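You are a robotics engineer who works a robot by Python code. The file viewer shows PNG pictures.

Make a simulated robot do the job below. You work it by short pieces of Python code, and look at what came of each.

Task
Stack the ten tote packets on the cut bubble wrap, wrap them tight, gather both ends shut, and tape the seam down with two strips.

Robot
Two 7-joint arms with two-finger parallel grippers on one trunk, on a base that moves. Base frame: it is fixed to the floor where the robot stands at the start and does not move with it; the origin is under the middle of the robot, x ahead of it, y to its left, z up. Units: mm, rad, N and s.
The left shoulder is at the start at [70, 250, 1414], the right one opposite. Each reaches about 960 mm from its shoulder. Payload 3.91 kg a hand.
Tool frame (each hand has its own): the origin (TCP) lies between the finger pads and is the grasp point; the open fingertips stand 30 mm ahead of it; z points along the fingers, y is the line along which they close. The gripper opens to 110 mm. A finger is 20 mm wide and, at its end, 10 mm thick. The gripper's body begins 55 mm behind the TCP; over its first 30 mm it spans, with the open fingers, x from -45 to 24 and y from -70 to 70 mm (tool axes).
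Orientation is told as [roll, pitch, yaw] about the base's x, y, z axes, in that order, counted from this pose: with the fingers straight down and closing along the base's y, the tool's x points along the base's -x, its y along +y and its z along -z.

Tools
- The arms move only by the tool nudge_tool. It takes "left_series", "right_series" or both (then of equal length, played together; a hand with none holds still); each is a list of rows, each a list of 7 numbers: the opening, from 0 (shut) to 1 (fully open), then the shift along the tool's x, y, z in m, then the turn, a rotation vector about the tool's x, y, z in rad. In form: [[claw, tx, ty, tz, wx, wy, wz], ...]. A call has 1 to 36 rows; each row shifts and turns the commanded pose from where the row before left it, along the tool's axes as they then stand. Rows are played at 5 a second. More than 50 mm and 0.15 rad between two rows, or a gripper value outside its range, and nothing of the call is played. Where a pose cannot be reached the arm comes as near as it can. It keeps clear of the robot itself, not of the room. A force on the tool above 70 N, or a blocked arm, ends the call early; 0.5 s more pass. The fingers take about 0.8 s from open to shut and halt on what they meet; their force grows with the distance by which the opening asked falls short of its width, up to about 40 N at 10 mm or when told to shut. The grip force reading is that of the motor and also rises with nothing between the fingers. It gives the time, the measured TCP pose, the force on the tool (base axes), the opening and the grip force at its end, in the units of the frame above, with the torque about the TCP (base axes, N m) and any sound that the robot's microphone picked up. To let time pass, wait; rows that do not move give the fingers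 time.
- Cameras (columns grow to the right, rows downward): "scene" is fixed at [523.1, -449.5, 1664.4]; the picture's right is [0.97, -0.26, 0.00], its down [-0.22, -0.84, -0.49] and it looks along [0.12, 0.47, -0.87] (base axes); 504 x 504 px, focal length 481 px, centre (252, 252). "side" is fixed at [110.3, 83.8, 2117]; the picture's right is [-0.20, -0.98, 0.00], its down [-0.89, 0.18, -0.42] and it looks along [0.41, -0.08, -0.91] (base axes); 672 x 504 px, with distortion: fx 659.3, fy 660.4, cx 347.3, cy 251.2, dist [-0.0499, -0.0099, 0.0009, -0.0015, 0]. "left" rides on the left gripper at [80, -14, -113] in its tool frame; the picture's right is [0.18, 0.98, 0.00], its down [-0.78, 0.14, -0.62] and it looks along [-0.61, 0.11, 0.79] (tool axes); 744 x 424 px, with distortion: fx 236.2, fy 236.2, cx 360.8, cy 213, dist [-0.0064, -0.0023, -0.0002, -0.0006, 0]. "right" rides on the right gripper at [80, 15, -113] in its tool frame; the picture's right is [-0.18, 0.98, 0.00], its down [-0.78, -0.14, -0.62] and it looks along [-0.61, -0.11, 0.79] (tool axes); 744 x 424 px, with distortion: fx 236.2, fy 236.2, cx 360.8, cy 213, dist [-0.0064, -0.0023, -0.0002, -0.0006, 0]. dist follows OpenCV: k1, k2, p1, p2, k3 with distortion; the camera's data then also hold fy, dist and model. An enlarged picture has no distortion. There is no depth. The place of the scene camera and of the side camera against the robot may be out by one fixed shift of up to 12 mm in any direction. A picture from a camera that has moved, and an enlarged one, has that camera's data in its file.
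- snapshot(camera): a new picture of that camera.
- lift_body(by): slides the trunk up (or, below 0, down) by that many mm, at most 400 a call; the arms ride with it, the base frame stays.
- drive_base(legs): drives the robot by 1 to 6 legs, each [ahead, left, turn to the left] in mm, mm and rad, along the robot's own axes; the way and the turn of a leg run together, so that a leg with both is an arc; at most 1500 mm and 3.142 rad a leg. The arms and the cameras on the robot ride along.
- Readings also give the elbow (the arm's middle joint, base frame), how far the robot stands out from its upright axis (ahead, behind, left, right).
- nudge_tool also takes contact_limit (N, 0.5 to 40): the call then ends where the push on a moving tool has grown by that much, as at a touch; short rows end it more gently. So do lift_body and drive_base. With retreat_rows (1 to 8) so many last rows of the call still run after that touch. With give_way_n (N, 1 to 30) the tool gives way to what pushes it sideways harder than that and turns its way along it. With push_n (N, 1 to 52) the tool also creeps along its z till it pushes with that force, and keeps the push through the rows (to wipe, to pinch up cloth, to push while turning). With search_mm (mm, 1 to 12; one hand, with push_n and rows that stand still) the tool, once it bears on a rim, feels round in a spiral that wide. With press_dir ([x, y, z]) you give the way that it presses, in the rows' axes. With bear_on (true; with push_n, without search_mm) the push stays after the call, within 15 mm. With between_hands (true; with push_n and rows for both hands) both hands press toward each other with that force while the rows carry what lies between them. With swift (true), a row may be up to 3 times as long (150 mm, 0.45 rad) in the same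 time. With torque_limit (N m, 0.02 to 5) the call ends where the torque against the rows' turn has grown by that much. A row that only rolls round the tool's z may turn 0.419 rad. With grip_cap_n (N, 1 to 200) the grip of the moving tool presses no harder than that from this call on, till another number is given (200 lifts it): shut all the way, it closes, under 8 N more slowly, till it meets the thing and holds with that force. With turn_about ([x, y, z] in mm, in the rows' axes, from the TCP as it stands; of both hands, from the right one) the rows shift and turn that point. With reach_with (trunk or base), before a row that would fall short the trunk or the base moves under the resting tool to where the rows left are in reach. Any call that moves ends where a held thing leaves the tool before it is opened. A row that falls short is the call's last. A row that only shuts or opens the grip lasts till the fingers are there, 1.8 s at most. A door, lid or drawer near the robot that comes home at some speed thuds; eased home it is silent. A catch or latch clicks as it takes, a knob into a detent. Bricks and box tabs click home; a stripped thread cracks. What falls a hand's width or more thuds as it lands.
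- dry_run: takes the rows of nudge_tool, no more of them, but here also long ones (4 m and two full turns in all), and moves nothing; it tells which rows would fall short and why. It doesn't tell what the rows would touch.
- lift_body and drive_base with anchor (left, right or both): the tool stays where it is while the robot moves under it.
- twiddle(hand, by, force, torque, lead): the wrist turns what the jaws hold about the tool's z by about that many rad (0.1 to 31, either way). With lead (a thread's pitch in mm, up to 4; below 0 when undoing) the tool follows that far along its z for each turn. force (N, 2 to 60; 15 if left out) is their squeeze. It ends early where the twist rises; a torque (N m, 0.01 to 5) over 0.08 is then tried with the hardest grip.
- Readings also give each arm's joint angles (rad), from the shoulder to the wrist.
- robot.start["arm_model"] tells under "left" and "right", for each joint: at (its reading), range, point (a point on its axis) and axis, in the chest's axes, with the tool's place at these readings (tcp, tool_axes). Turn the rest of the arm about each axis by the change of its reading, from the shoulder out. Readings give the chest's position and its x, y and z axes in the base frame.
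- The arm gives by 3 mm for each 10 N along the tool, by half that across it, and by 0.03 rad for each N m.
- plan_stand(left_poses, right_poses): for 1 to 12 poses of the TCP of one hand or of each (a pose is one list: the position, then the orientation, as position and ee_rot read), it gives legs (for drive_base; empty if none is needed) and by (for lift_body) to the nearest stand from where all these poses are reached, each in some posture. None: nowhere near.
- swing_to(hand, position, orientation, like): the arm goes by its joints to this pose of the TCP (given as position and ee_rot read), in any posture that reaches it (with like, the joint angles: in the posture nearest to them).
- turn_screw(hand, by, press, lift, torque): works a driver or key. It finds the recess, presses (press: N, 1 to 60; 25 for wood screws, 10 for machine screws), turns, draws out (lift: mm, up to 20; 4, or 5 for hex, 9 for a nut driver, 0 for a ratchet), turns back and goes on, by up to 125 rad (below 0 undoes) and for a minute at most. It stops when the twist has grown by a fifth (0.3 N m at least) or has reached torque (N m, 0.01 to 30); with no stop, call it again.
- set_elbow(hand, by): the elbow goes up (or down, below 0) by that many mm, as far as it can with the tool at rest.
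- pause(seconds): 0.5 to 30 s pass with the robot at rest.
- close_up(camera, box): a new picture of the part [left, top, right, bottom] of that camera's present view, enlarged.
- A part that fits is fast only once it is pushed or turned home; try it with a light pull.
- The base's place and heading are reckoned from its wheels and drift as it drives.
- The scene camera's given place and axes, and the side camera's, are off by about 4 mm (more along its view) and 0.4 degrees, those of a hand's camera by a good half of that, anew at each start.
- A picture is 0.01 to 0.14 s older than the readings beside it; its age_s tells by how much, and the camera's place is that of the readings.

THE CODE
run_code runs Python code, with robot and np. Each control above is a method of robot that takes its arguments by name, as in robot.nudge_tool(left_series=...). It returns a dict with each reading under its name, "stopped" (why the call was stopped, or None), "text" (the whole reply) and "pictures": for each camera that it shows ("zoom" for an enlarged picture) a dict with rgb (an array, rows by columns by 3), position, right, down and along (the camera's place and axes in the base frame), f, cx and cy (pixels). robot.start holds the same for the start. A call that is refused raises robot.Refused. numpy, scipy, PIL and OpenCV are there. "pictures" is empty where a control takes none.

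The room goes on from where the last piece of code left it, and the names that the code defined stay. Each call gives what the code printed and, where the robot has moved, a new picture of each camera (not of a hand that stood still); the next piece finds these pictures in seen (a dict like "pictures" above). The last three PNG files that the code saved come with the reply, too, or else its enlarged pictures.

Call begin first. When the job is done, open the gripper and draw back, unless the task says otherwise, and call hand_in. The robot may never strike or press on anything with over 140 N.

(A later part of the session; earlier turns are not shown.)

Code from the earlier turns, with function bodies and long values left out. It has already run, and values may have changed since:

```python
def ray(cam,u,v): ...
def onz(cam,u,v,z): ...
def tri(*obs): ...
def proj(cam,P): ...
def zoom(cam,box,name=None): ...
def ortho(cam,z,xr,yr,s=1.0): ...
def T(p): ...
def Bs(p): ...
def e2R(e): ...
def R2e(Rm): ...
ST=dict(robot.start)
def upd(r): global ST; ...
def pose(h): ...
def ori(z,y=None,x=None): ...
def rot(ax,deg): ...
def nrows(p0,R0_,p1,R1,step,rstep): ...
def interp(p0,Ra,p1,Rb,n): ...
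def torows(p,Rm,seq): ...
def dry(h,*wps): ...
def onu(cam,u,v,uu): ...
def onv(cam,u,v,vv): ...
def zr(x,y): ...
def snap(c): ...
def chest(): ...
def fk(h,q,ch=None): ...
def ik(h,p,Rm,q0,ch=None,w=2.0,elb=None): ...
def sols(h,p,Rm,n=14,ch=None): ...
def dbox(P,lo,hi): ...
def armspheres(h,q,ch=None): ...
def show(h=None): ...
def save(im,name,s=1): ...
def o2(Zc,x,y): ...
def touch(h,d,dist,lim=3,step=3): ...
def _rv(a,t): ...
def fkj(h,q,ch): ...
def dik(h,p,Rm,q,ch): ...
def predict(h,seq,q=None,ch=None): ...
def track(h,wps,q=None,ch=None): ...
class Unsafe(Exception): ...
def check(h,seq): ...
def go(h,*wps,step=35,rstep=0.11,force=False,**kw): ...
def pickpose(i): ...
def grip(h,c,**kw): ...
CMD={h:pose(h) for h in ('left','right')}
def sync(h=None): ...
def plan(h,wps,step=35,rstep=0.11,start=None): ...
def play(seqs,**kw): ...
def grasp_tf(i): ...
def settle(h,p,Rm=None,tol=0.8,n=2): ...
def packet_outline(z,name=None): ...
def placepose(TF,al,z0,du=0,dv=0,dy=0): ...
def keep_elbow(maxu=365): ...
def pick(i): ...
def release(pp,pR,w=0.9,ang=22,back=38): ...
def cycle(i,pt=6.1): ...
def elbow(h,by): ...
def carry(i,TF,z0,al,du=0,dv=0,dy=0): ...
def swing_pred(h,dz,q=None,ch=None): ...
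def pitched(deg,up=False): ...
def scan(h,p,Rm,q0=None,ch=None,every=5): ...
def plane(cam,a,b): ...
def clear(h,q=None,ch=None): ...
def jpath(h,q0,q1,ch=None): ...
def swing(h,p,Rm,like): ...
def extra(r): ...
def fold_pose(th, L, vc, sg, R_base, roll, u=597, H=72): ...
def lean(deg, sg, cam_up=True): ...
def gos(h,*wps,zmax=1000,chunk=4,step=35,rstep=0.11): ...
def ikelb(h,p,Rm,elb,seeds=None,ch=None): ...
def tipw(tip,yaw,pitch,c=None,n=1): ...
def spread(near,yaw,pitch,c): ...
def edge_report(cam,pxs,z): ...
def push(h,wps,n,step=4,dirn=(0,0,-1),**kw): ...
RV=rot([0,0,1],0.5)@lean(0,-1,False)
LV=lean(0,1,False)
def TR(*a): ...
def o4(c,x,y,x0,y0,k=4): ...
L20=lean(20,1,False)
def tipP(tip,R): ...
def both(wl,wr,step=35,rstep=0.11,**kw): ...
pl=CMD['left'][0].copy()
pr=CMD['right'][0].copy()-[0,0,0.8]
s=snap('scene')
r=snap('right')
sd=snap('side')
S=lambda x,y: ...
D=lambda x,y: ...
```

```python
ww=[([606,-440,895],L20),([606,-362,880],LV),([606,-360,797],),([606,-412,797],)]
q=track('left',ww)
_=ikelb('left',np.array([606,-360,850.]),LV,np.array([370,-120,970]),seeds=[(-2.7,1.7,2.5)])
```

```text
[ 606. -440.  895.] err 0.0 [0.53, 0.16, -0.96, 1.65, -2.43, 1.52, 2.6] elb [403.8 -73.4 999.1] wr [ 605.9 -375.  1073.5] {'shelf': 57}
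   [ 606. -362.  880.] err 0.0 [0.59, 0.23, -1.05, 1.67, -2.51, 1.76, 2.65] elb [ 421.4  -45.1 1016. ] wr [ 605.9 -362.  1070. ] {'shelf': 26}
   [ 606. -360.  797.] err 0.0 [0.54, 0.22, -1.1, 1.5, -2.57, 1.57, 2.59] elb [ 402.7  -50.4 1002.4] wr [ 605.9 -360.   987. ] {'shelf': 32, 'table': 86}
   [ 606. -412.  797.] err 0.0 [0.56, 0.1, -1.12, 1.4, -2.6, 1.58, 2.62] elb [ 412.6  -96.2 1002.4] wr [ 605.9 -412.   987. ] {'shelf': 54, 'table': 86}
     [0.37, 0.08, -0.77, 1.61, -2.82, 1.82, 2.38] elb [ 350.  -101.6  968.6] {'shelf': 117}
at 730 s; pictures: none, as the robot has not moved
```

```python
go('left',([606,-440,895],L20),step=10)
elbow('left',-25); show('left')
go('left',([606,-400,890],LV)); elbow('left',975-T(ST['left_elbow'])[2]); show('left')
go('left',([606,-358,880],LV)); elbow('left',975-T(ST['left_elbow'])[2]); show('left')
s=snap('scene'); save(s['rgb'][220:,190:],'a.png',4)
S=lambda x,y:o4(s,x,y,190,220)
```

```text
left p [ 604.6 -439.8  895.4] z [0.0, -0.34, -0.94] y [1.0, 0.0, 0.0] w 99.1 g 0.0 F [-1.  -0.1  0.2] elb [372.5 -99.6 979.6] q [0.43, 0.08, -0.83, 1.67, -2.55, 1.61, 2.5] {'shelf': 100}
left p [ 605.6 -400.6  889.7] z [0.0, -0.0, -1.0] y [1.0, 0.0, 0.0] w 99.1 g 0.0 F [ 0.6 -0.3  0.2] elb [ 377.4 -123.3  979.5] q [0.44, 0.03, -0.84, 1.63, -2.78, 1.89, 2.48] {'shelf': 111}
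left p [ 606.5 -356.8  881. ] z [0.0, -0.0, -1.0] y [1.0, 0.0, -0.0] w 99.1 g 0.1 F [ 0.3 -0.   0.4] elb [368.2 -82.6 974. ] q [0.42, 0.12, -0.82, 1.68, -2.74, 1.87, 2.46] {'shelf': 91}
at 736 s; pictures: scene, left, side, a.png
```

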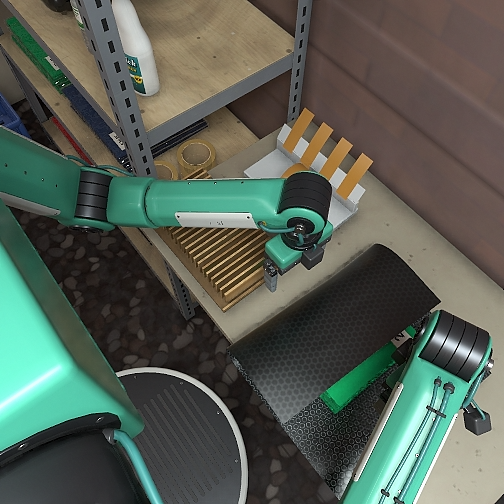

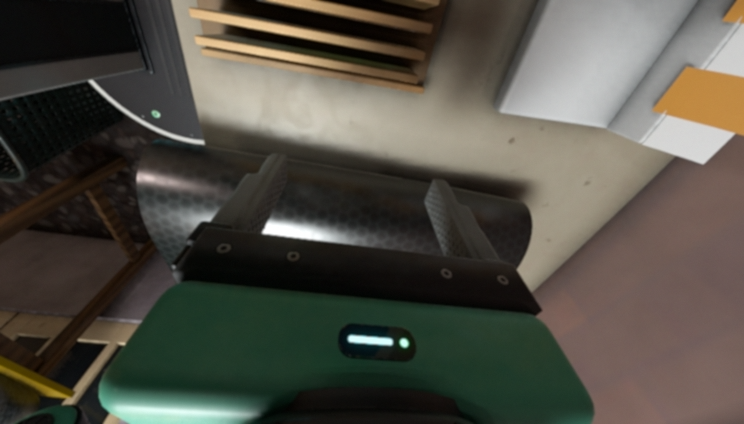

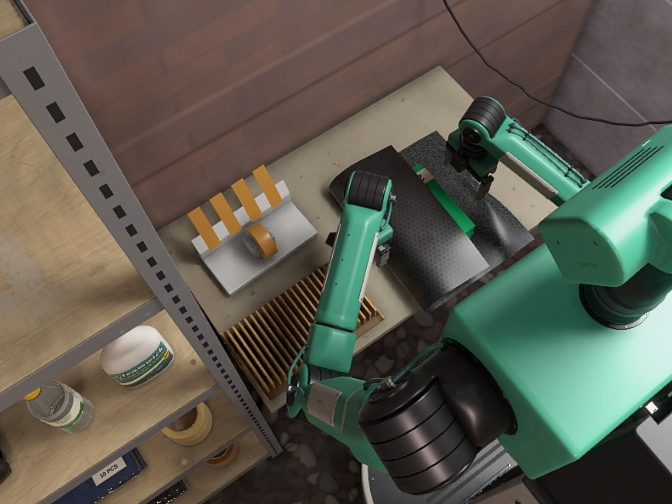

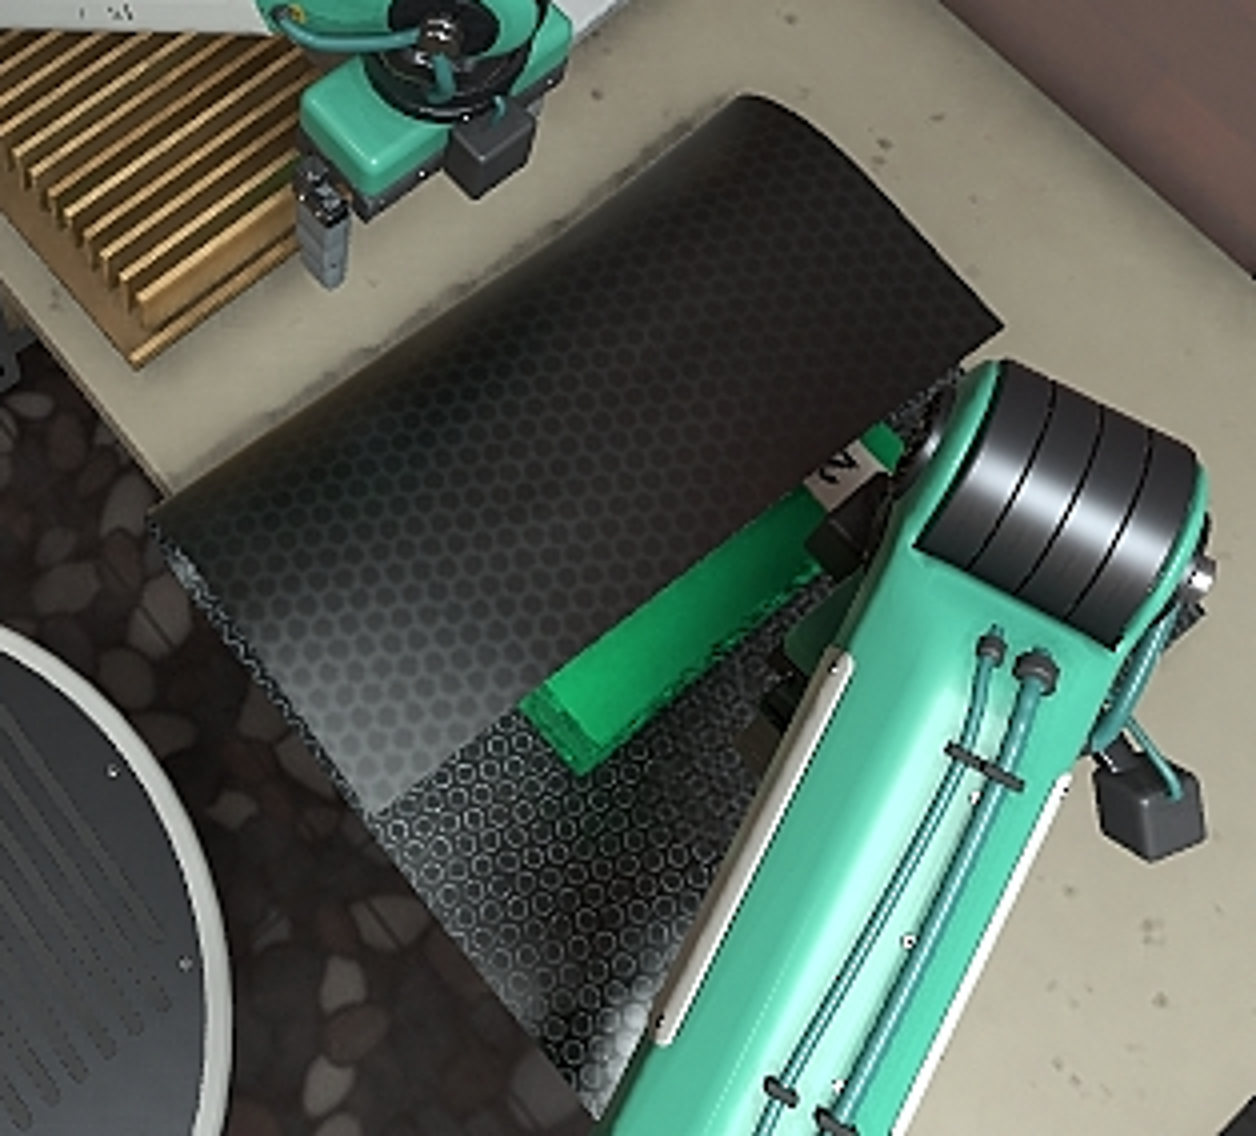

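```python
print(T(onz(*S(603,752),833)),T(onz(*S(581,776),764)))
go('left',([606,-358,797],),step=20,contact_limit=5); show('left')
go('right',([608,-628,798],),step=20,contact_limit=5); show('right')
go('right',([608,-585,798],),step=5,contact_limit=7); show('right')
go('left',([606,-402,797],),step=5,contact_limit=7); show('left')
s=snap('scene'); save(s['rgb'][220:,190:],'a.png',4)
sd=snap('side'); save(sd['rgb'][80:320,300:570],'b.png',4)
```

```text
[ 511.7 -589.5  833. ] [ 514.8 -587.9  764. ]
left p [ 607.  -359.3  796. ] z [0.0, -0.0, -1.0] y [1.0, 0.0, 0.0] w 99.1 g 0.0 F [-0.1  0.7 -0.1] elb [382.5 -60.1 988.5] q [0.47, 0.19, -1.01, 1.51, -2.65, 1.61, 2.53] {'shelf': 66, 'table': 87}
right p [ 607.  -627.   798.8] z [0.0, -0.0, -1.0] y [-1.0, -0.0, 0.0] w 99.1 g 0.0 F [-0.2  0.3  0.2] elb [ 256.5 -747.   962.7] q [0.12, 0.34, -0.32, 1.7, 0.36, -1.7, -1.23] {'table': 87}
right p [ 609.1 -585.5  798.9] z [0.0, -0.0, -1.0] y [-1.0, -0.0, 0.0] w 99.1 g 0.0 F [-0.  -1.5 -0.8] elb [ 261.5 -720.2  955.3] q [0.13, 0.27, -0.37, 1.7, 0.3, -1.72, -1.18] {'table': 87}
left p [ 607.7 -401.5  795.7] z [0.0, 0.0, -1.0] y [1.0, 0.0, 0.0] w 99.0 g 0.1 F [0.3 0.9 0.9] elb [389.9 -98.8 987.7] q [0.49, 0.1, -1.03, 1.43, -2.68, 1.61, 2.56] {'shelf': 84, 'table': 85}
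at 749 s; pictures: scene, right, left, side, a.png, b.png
```

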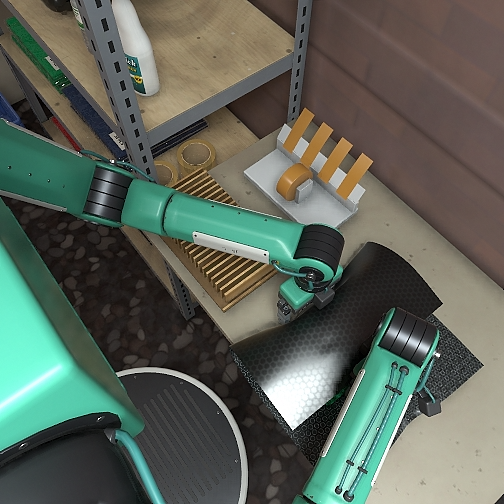

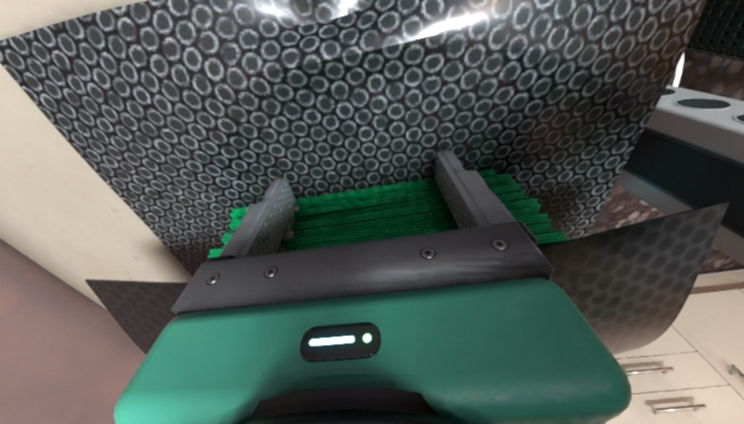

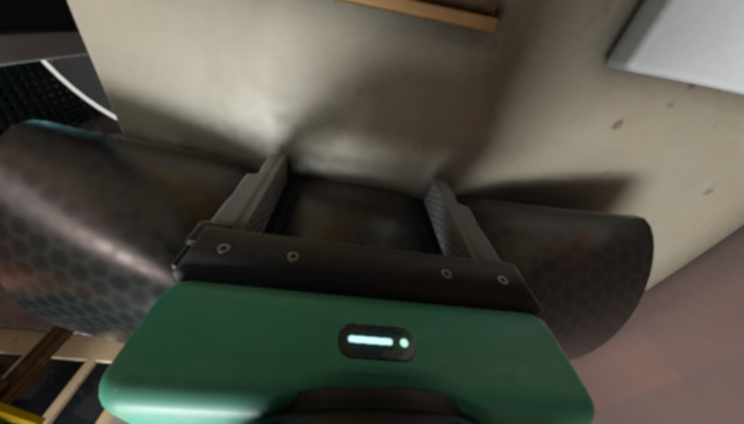

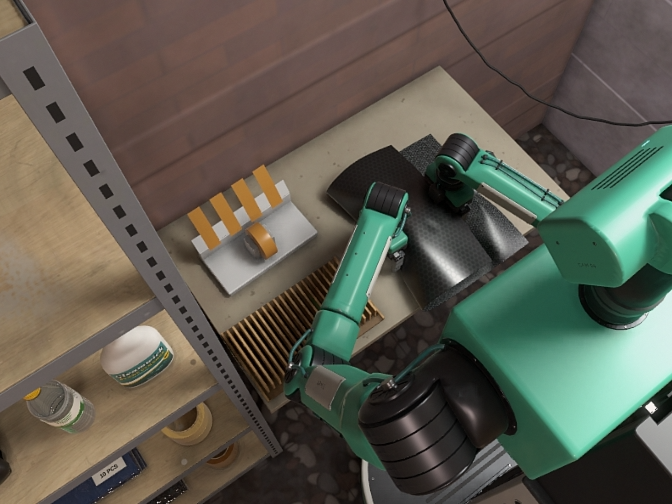

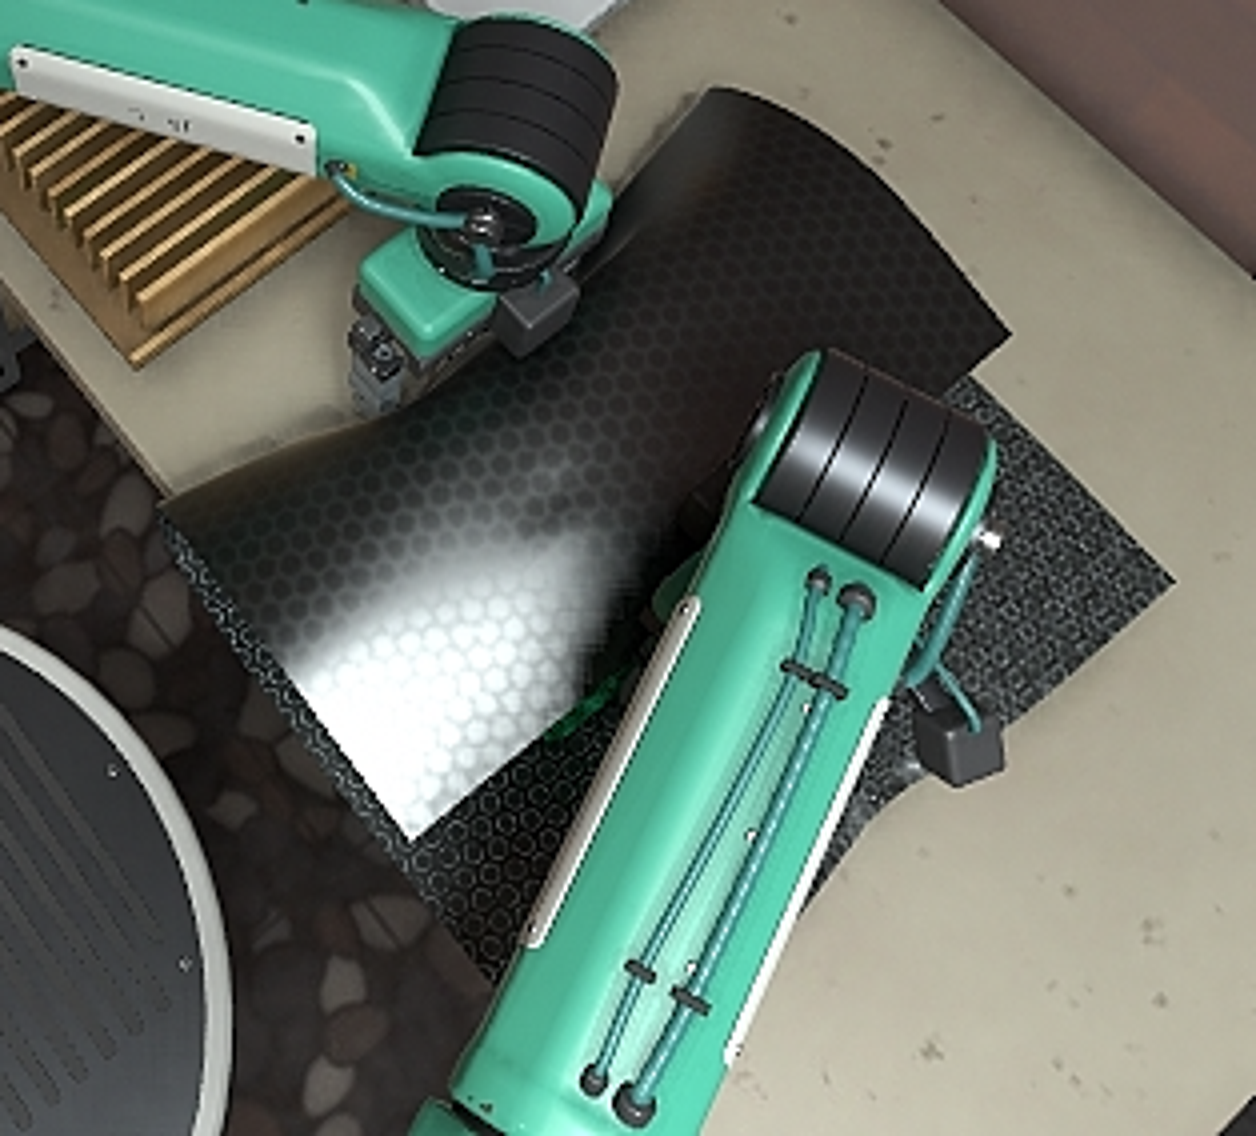

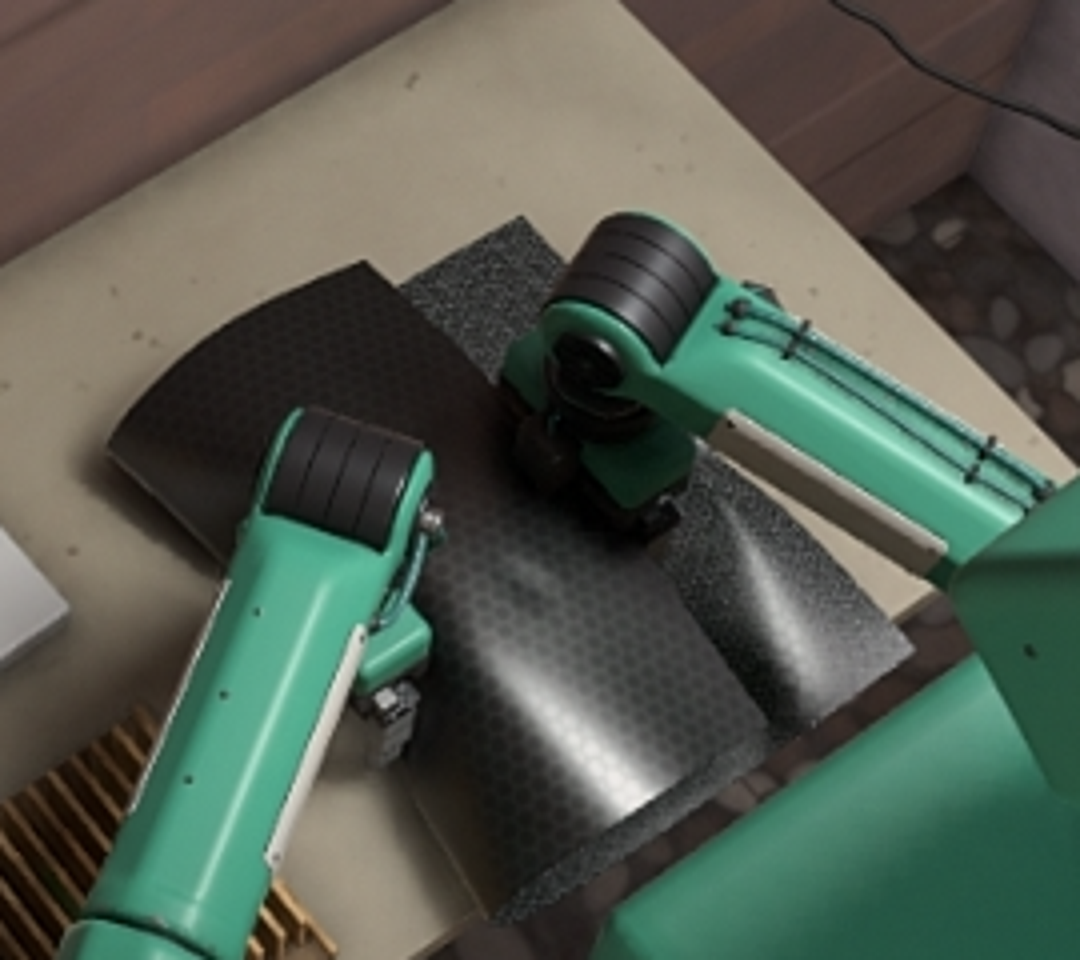

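```python
go('left',([606,-362,799],),step=10)
go('right',([608,-600,799],),step=8)
R20=lean(20,-1,False)
print(R20, RV)
gos('right',([608,-640,880],),zmax=985)
gos('right',([608,-700,880],R20),zmax=985); show('right')
gos('left',([606,-365,900],),zmax=975); show('left')
q=track('left',[([608,-600,900],),([608,-600,798],),([608,-560,798],)])
s=snap('scene'); save(s['rgb'][220:,190:],'a.png',4)
sd=snap('side'); save(sd['rgb'][80:320,300:570],'b.png',4)
```

```text
[[ 0.  -1.   0. ]
 [-0.9  0.   0.3]
 [-0.3 -0.  -0.9]] [[ 0. -1.  0.]
 [-1. -0.  0.]
 [ 0.  0. -1.]]
right p [ 606.3 -700.5  879.6] z [0.0, 0.34, -0.94] y [-1.0, 0.0, -0.0] w 99.1 g 0.2 F [ 0.8 -0.4 -0.3] elb [ 240.9 -794.8  978.6] q [0.08, 0.46, -0.01, 1.78, 0.83, -1.78, -1.38] {'cable': 56}
left p [ 605.7 -365.5  901.7] z [-0.0, -0.01, -1.0] y [1.0, 0.01, -0.0] w 99.1 g 0.0 F [-0.5 -0.6 -0.3] elb [378.4 -93.  981.9] q [0.44, 0.1, -0.82, 1.71, -2.72, 1.92, 2.48] {'shelf': 91}
   [ 608. -600.  900.] err 0.1 [0.73, -0.33, -1.12, 1.09, -2.62, 1.69, 2.72] elb [ 448.1 -265.9 1063.9] wr [ 607.8 -599.2 1090.1] {'shelf': 105}
   [ 608. -600.  798.] err 0.0 [0.67, -0.37, -1.17, 0.82, -2.65, 1.43, 2.65] elb [ 428.  -282.4 1055.3] wr [ 607.9 -599.2  988. ] {'table': 86}
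   [ 608. -560.  798.] err 0.0 [0.64, -0.25, -1.17, 0.99, -2.65, 1.49, 2.66] elb [ 428.6 -238.4 1034.9] wr [ 607.9 -559.2  988. ] {'table': 86}
at 755 s; pictures: scene, right, left, side, a.png, b.png
```

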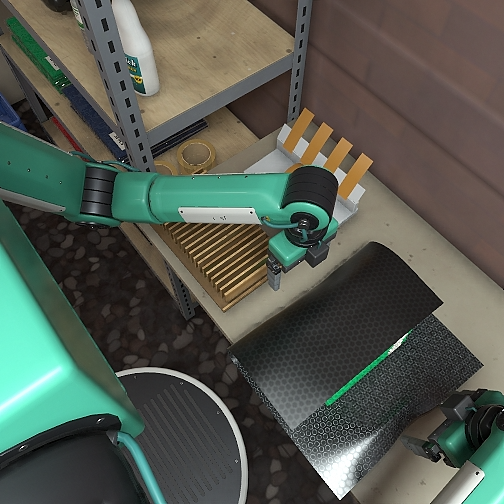

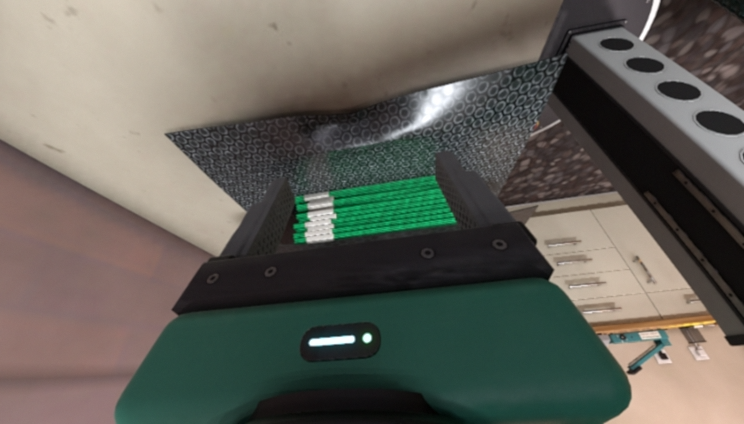

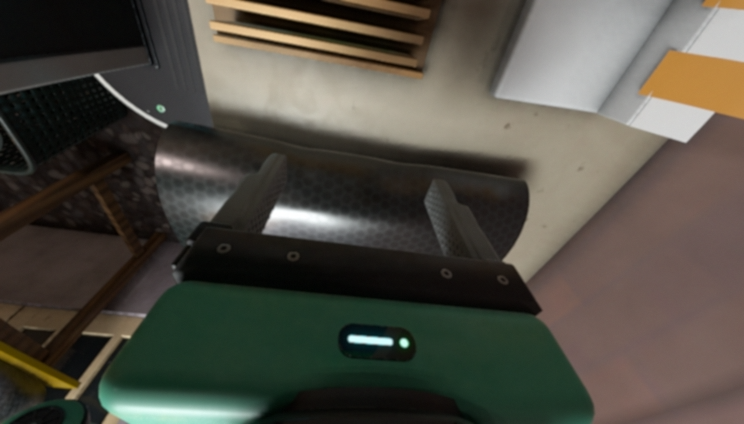

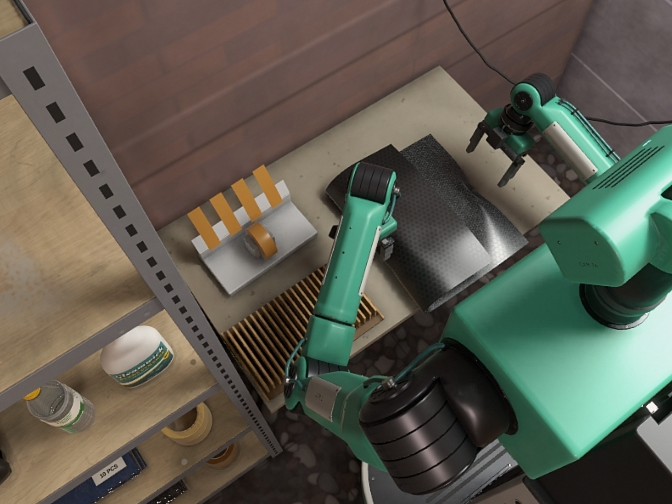

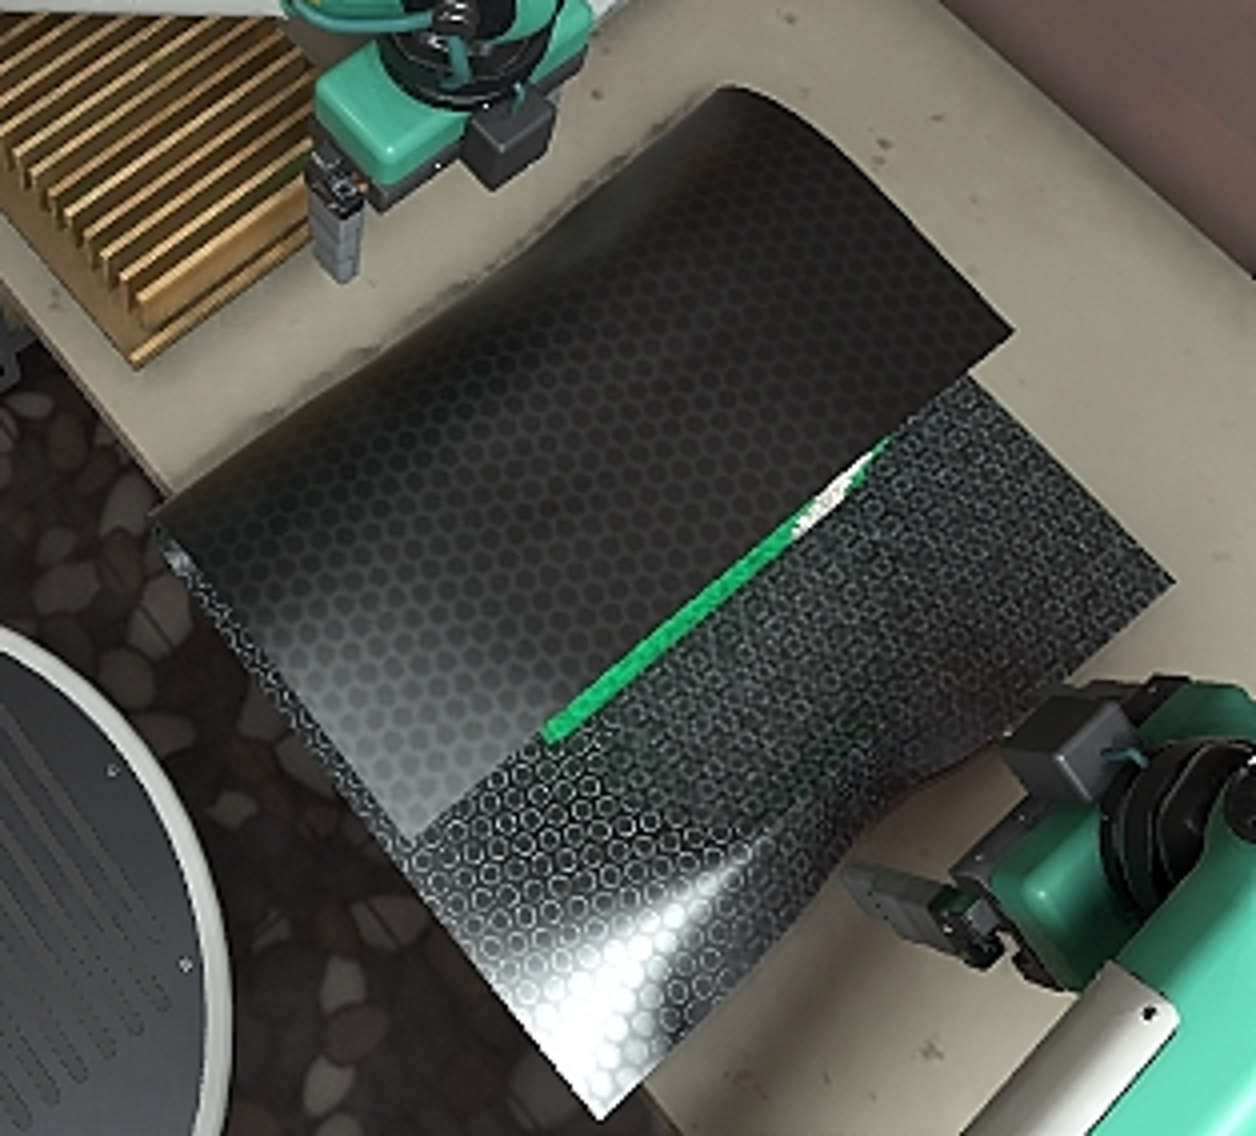

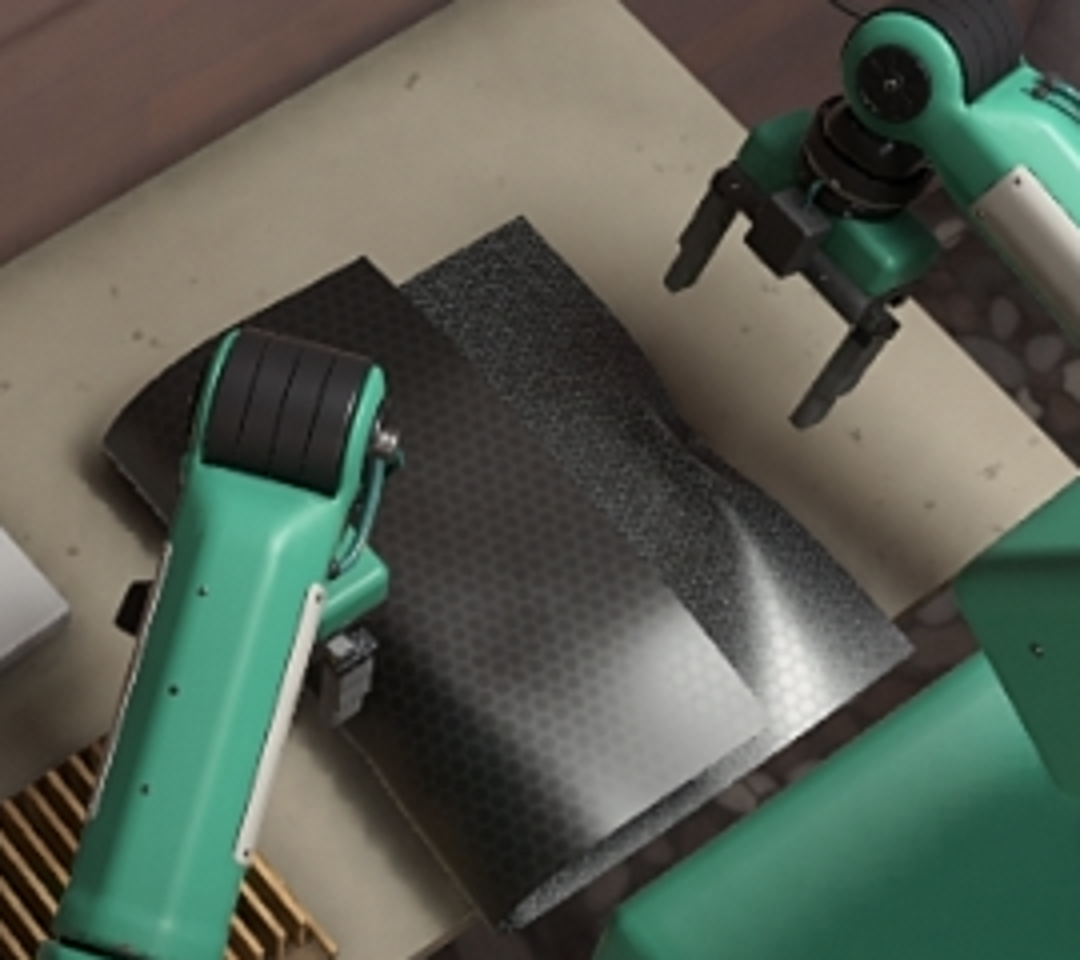

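```python
print(T(onz(*o4(s,548,745,190,220),764)),T(onz(*o4(s,1175,580,190,220),763)),T(onz(*o4(s,598,1120,190,220),761)))
go('left',([608,-520,900],LV)); show('left')
go('left',([608,-597,890],LV),step=20); show('left')
go('left',([608,-597,798],LV),step=15,contact_limit=4); show('left')
go('left',([608,-578,798],LV),step=4,contact_limit=6); show('left')
```

```text
[ 512.6 -568.6  764. ] [ 796.2 -700.3  763. ] [ 424.8 -692.6  761. ]
left p [ 610.  -519.9  898.8] z [0.0, 0.0, -1.0] y [1.0, -0.01, 0.0] w 99.1 g 0.1 F [ 0.3 -0.6 -0.9] elb [ 457.6 -183.  1042.7] q [0.71, -0.12, -1.15, 1.35, -2.54, 1.74, 2.75] {}
left p [ 605.9 -594.6  888.7] z [0.0, 0.0, -1.0] y [1.0, -0.01, 0.0] w 99.1 g 0.1 F [ 0.4  0.5 -0.1] elb [ 470.4 -247.5 1076. ] q [0.79, -0.29, -1.26, 1.1, -2.48, 1.63, 2.8] {}
left p [ 606.1 -598.8  795.5] z [0.0, 0.0, -1.0] y [1.0, -0.01, 0.0] w 99.1 g 0.0 F [-0.3 -0.2 -0.5] elb [ 502.9 -268.9 1129.3] q [1.0, -0.34, -1.82, 0.84, -1.97, 1.2, 2.89] {'table': 87}
left p [ 608.5 -577.2  798.1] z [-0.0, -0.0, -1.0] y [1.0, 0.0, -0.0] w 99.1 g 0.0 F [ 0.8 -0.8 -0.4] elb [ 515.9 -245.1 1131.1] q [1.02, -0.27, -1.82, 0.94, -1.97, 1.2, 2.92] {'table': 88}
at 765 s; pictures: scene, left, side
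```

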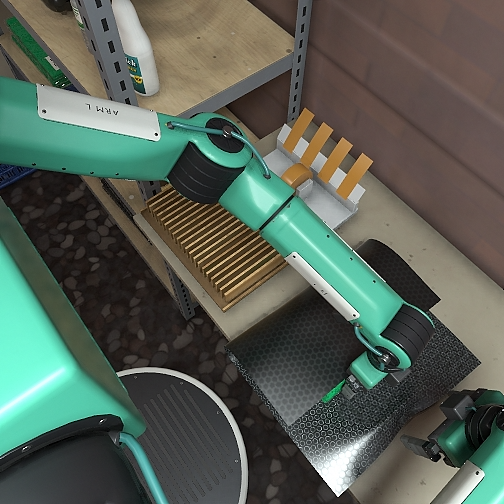

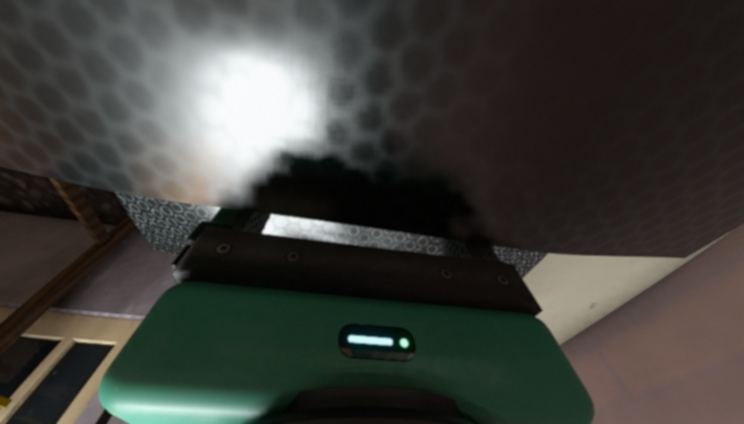

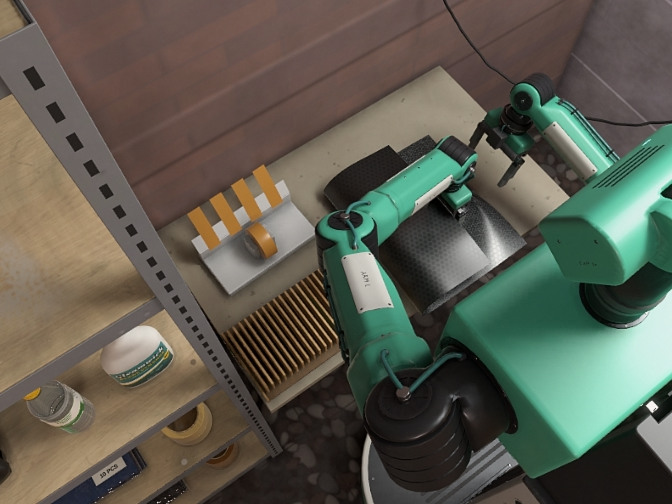

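```python
elbow('left',-70); show('left')
go('right',(tipP([608,-670,790],R20),R20),step=20); show('right')
touch('right',(0,0,-1),28,lim=5,step=3); show('right')
s=snap('scene'); save(s['rgb'][220:,190:],'a.png',4)
```

```text
left p [ 608.1 -577.3  797.8] z [-0.01, 0.0, -1.0] y [1.0, -0.0, -0.01] w 99.1 g 0.1 F [ 0.9 -1.3  0. ] elb [ 460.8 -242.7 1070.1] q [0.78, -0.26, -1.41, 0.93, -2.4, 1.4, 2.78] {'table': 89}
right p [ 607.4 -681.9  817. ] z [0.0, 0.34, -0.94] y [-1.0, 0.0, -0.0] w 99.1 g 0.2 F [-0.5 -0.6 -0.6] elb [ 233.3 -776.4  971.6] q [0.06, 0.42, -0.08, 1.67, 0.77, -1.64, -1.43] {'cable': 61, 'table': 104}
MSG ["stopped in row 10 (right hand): the force on the tool changed by as much as was asked; the commanded pose now lies on the row's line, as far along as the tool got"]
right p [ 608.7 -682.7  795.4] z [0.0, 0.34, -0.94] y [-1.0, 0.0, -0.0] w 99.1 g 0.1 F [ 0.6 -0.8  1. ] elb [ 237.4 -776.7  971.5] q [0.06, 0.41, -0.09, 1.61, 0.76, -1.59, -1.45] {'cable': 66, 'table': 81}
at 770 s; pictures: scene, right, side, a.png
```

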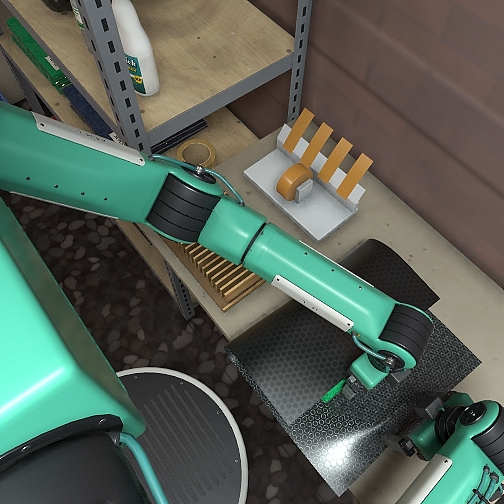

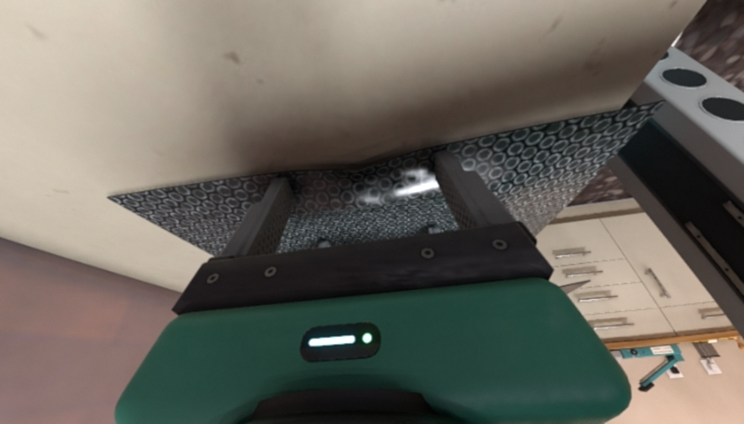

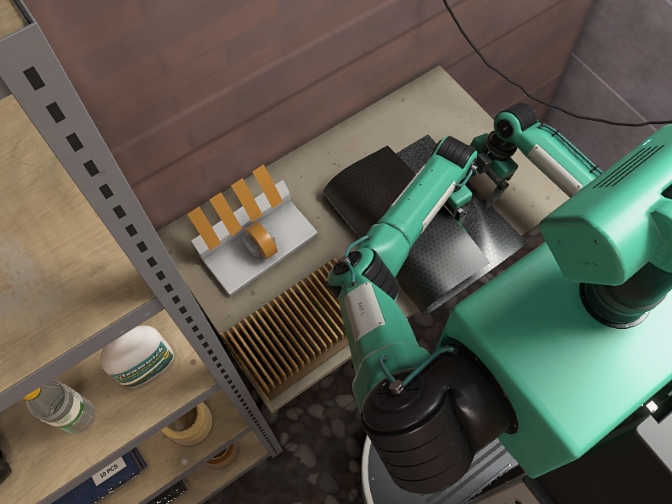

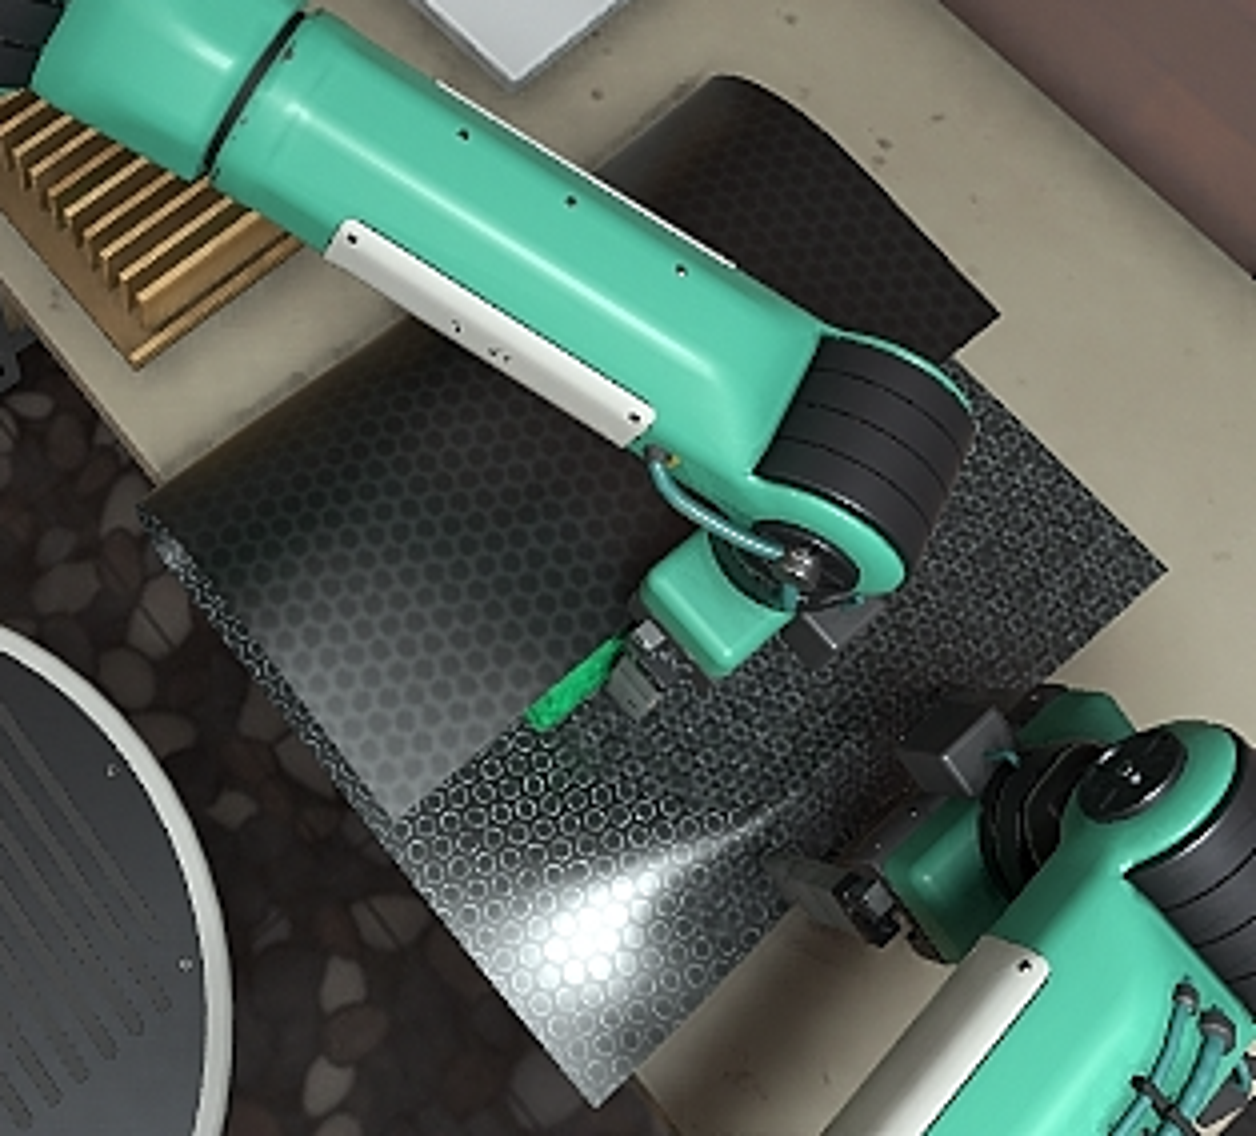

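```python
p=CMD['right'][0].copy()
push('right',[(p,None,None,4),(p+[0,-32,0],)],6,step=4); show('right'); show('left')
s=snap('scene'); save(s['rgb'][220:,190:],'a.png',4)
```

```text
right p [ 607.8 -714.5  791.7] z [-0.0, 0.34, -0.94] y [-1.0, 0.0, 0.0] w 99.1 g 0.0 F [0.3 0.7 0.5] elb [ 231.7 -790.9  978.1] q [0.06, 0.45, -0.06, 1.57, 0.8, -1.58, -1.5] {'cable': 41, 'table': 78}
left p [ 608.6 -577.5  797.9] z [-0.0, 0.0, -1.0] y [1.0, -0.0, -0.0] w 99.1 g 0.0 F [-0.  -0.1  0.6] elb [ 465.6 -240.8 1070.6] q [0.78, -0.26, -1.41, 0.93, -2.4, 1.4, 2.78] {'table': 89}
at 773 s; pictures: scene, right, side, a.png
```

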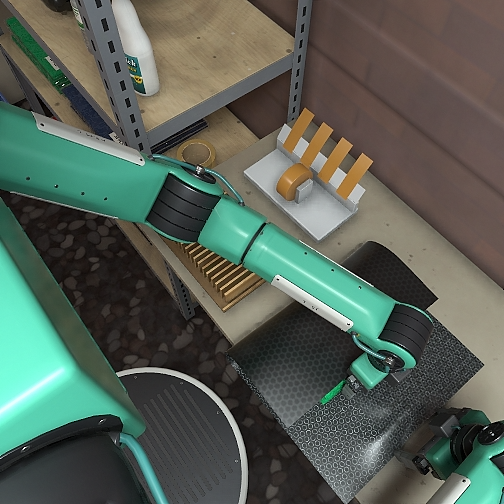

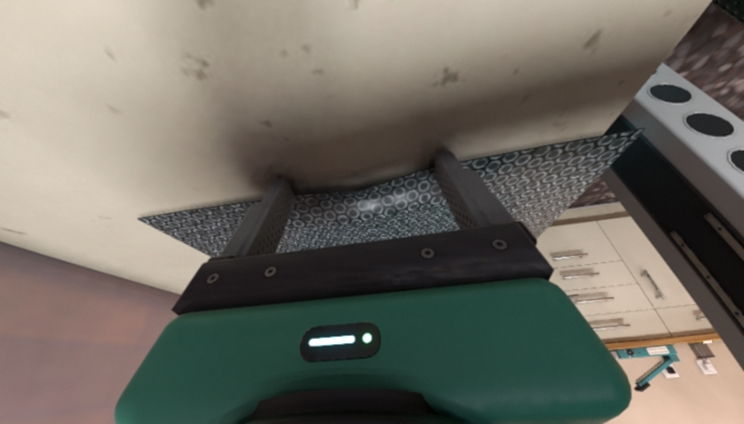

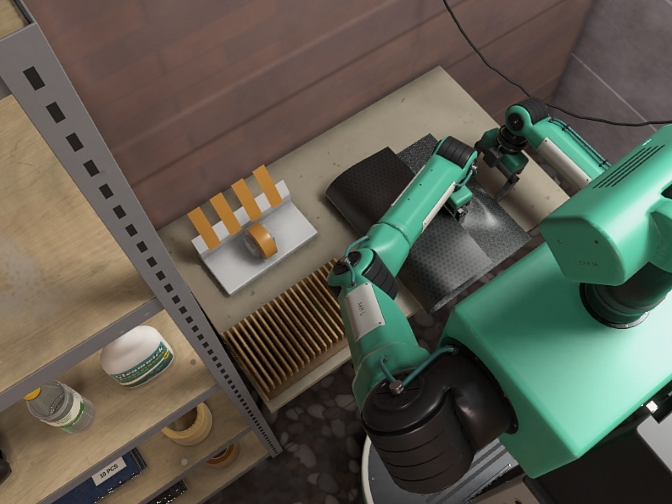

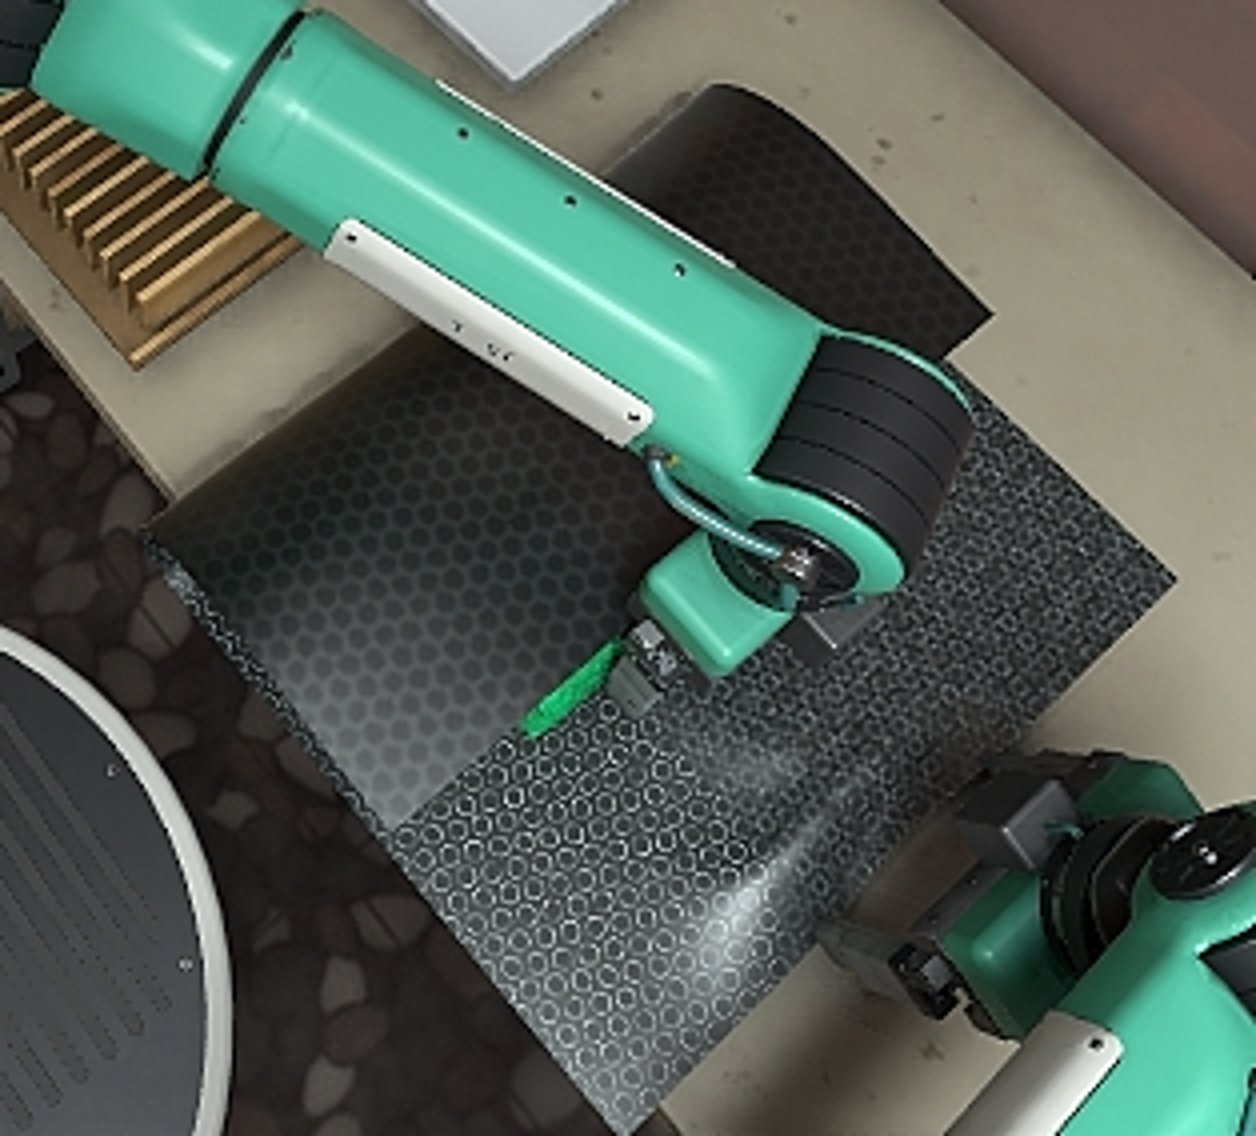

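```python
go('right',(tipP([608,-703,790],R20),R20),(tipP([608,-666,790],R20),R20),step=20)
touch('right',(0,0,-1),28,lim=5,step=3); show('right')
p=CMD['right'][0].copy()
go('right',(p+[0,0,-2.5],),step=2); show('right')
go('left',([608,-557,798],LV),step=4,contact_limit=8); show('left'); show('right')
s=snap('scene'); save(s['rgb'][220:,190:],'a.png',4)
r=snap('right'); save(r['rgb'],'c.png',2)
```

```text
MSG ["stopped in row 10 (right hand): the force on the tool changed by as much as was asked; the commanded pose now lies on the row's line, as far along as the tool got"]
right p [ 606.6 -674.9  795. ] z [0.0, 0.34, -0.94] y [-1.0, 0.0, -0.0] w 99.1 g 0.1 F [-0.4 -0.4  2.3] elb [ 235.9 -777.1  972.5] q [0.06, 0.41, -0.11, 1.62, 0.76, -1.59, -1.44] {'cable': 72, 'table': 81}
right p [ 605.6 -676.6  794.7] z [0.0, 0.34, -0.94] y [-1.0, 0.0, -0.0] w 99.1 g 0.0 F [ 0.6 -0.7  8.5] elb [ 235.9 -777.1  972.5] q [0.06, 0.41, -0.11, 1.62, 0.76, -1.58, -1.44] {'cable': 73, 'table': 81}
left p [ 607.2 -555.5  798.7] z [-0.01, -0.0, -1.0] y [1.0, -0.0, -0.0] w 99.1 g 0.1 F [-0.  -2.  -0.3] elb [ 467.1 -216.1 1063.8] q [0.78, -0.2, -1.41, 1.01, -2.4, 1.41, 2.79] {'table': 89}
right p [ 605.6 -676.5  794.8] z [0.0, 0.34, -0.94] y [-1.0, 0.0, -0.0] w 99.1 g 0.1 F [ 1.6 -0.3  8.2] elb [ 235.9 -777.1  972.5] q [0.06, 0.41, -0.11, 1.62, 0.76, -1.58, -1.44] {'cable': 73, 'table': 80}
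at 779 s; pictures: scene, right, left, side, a.png, c.png
```

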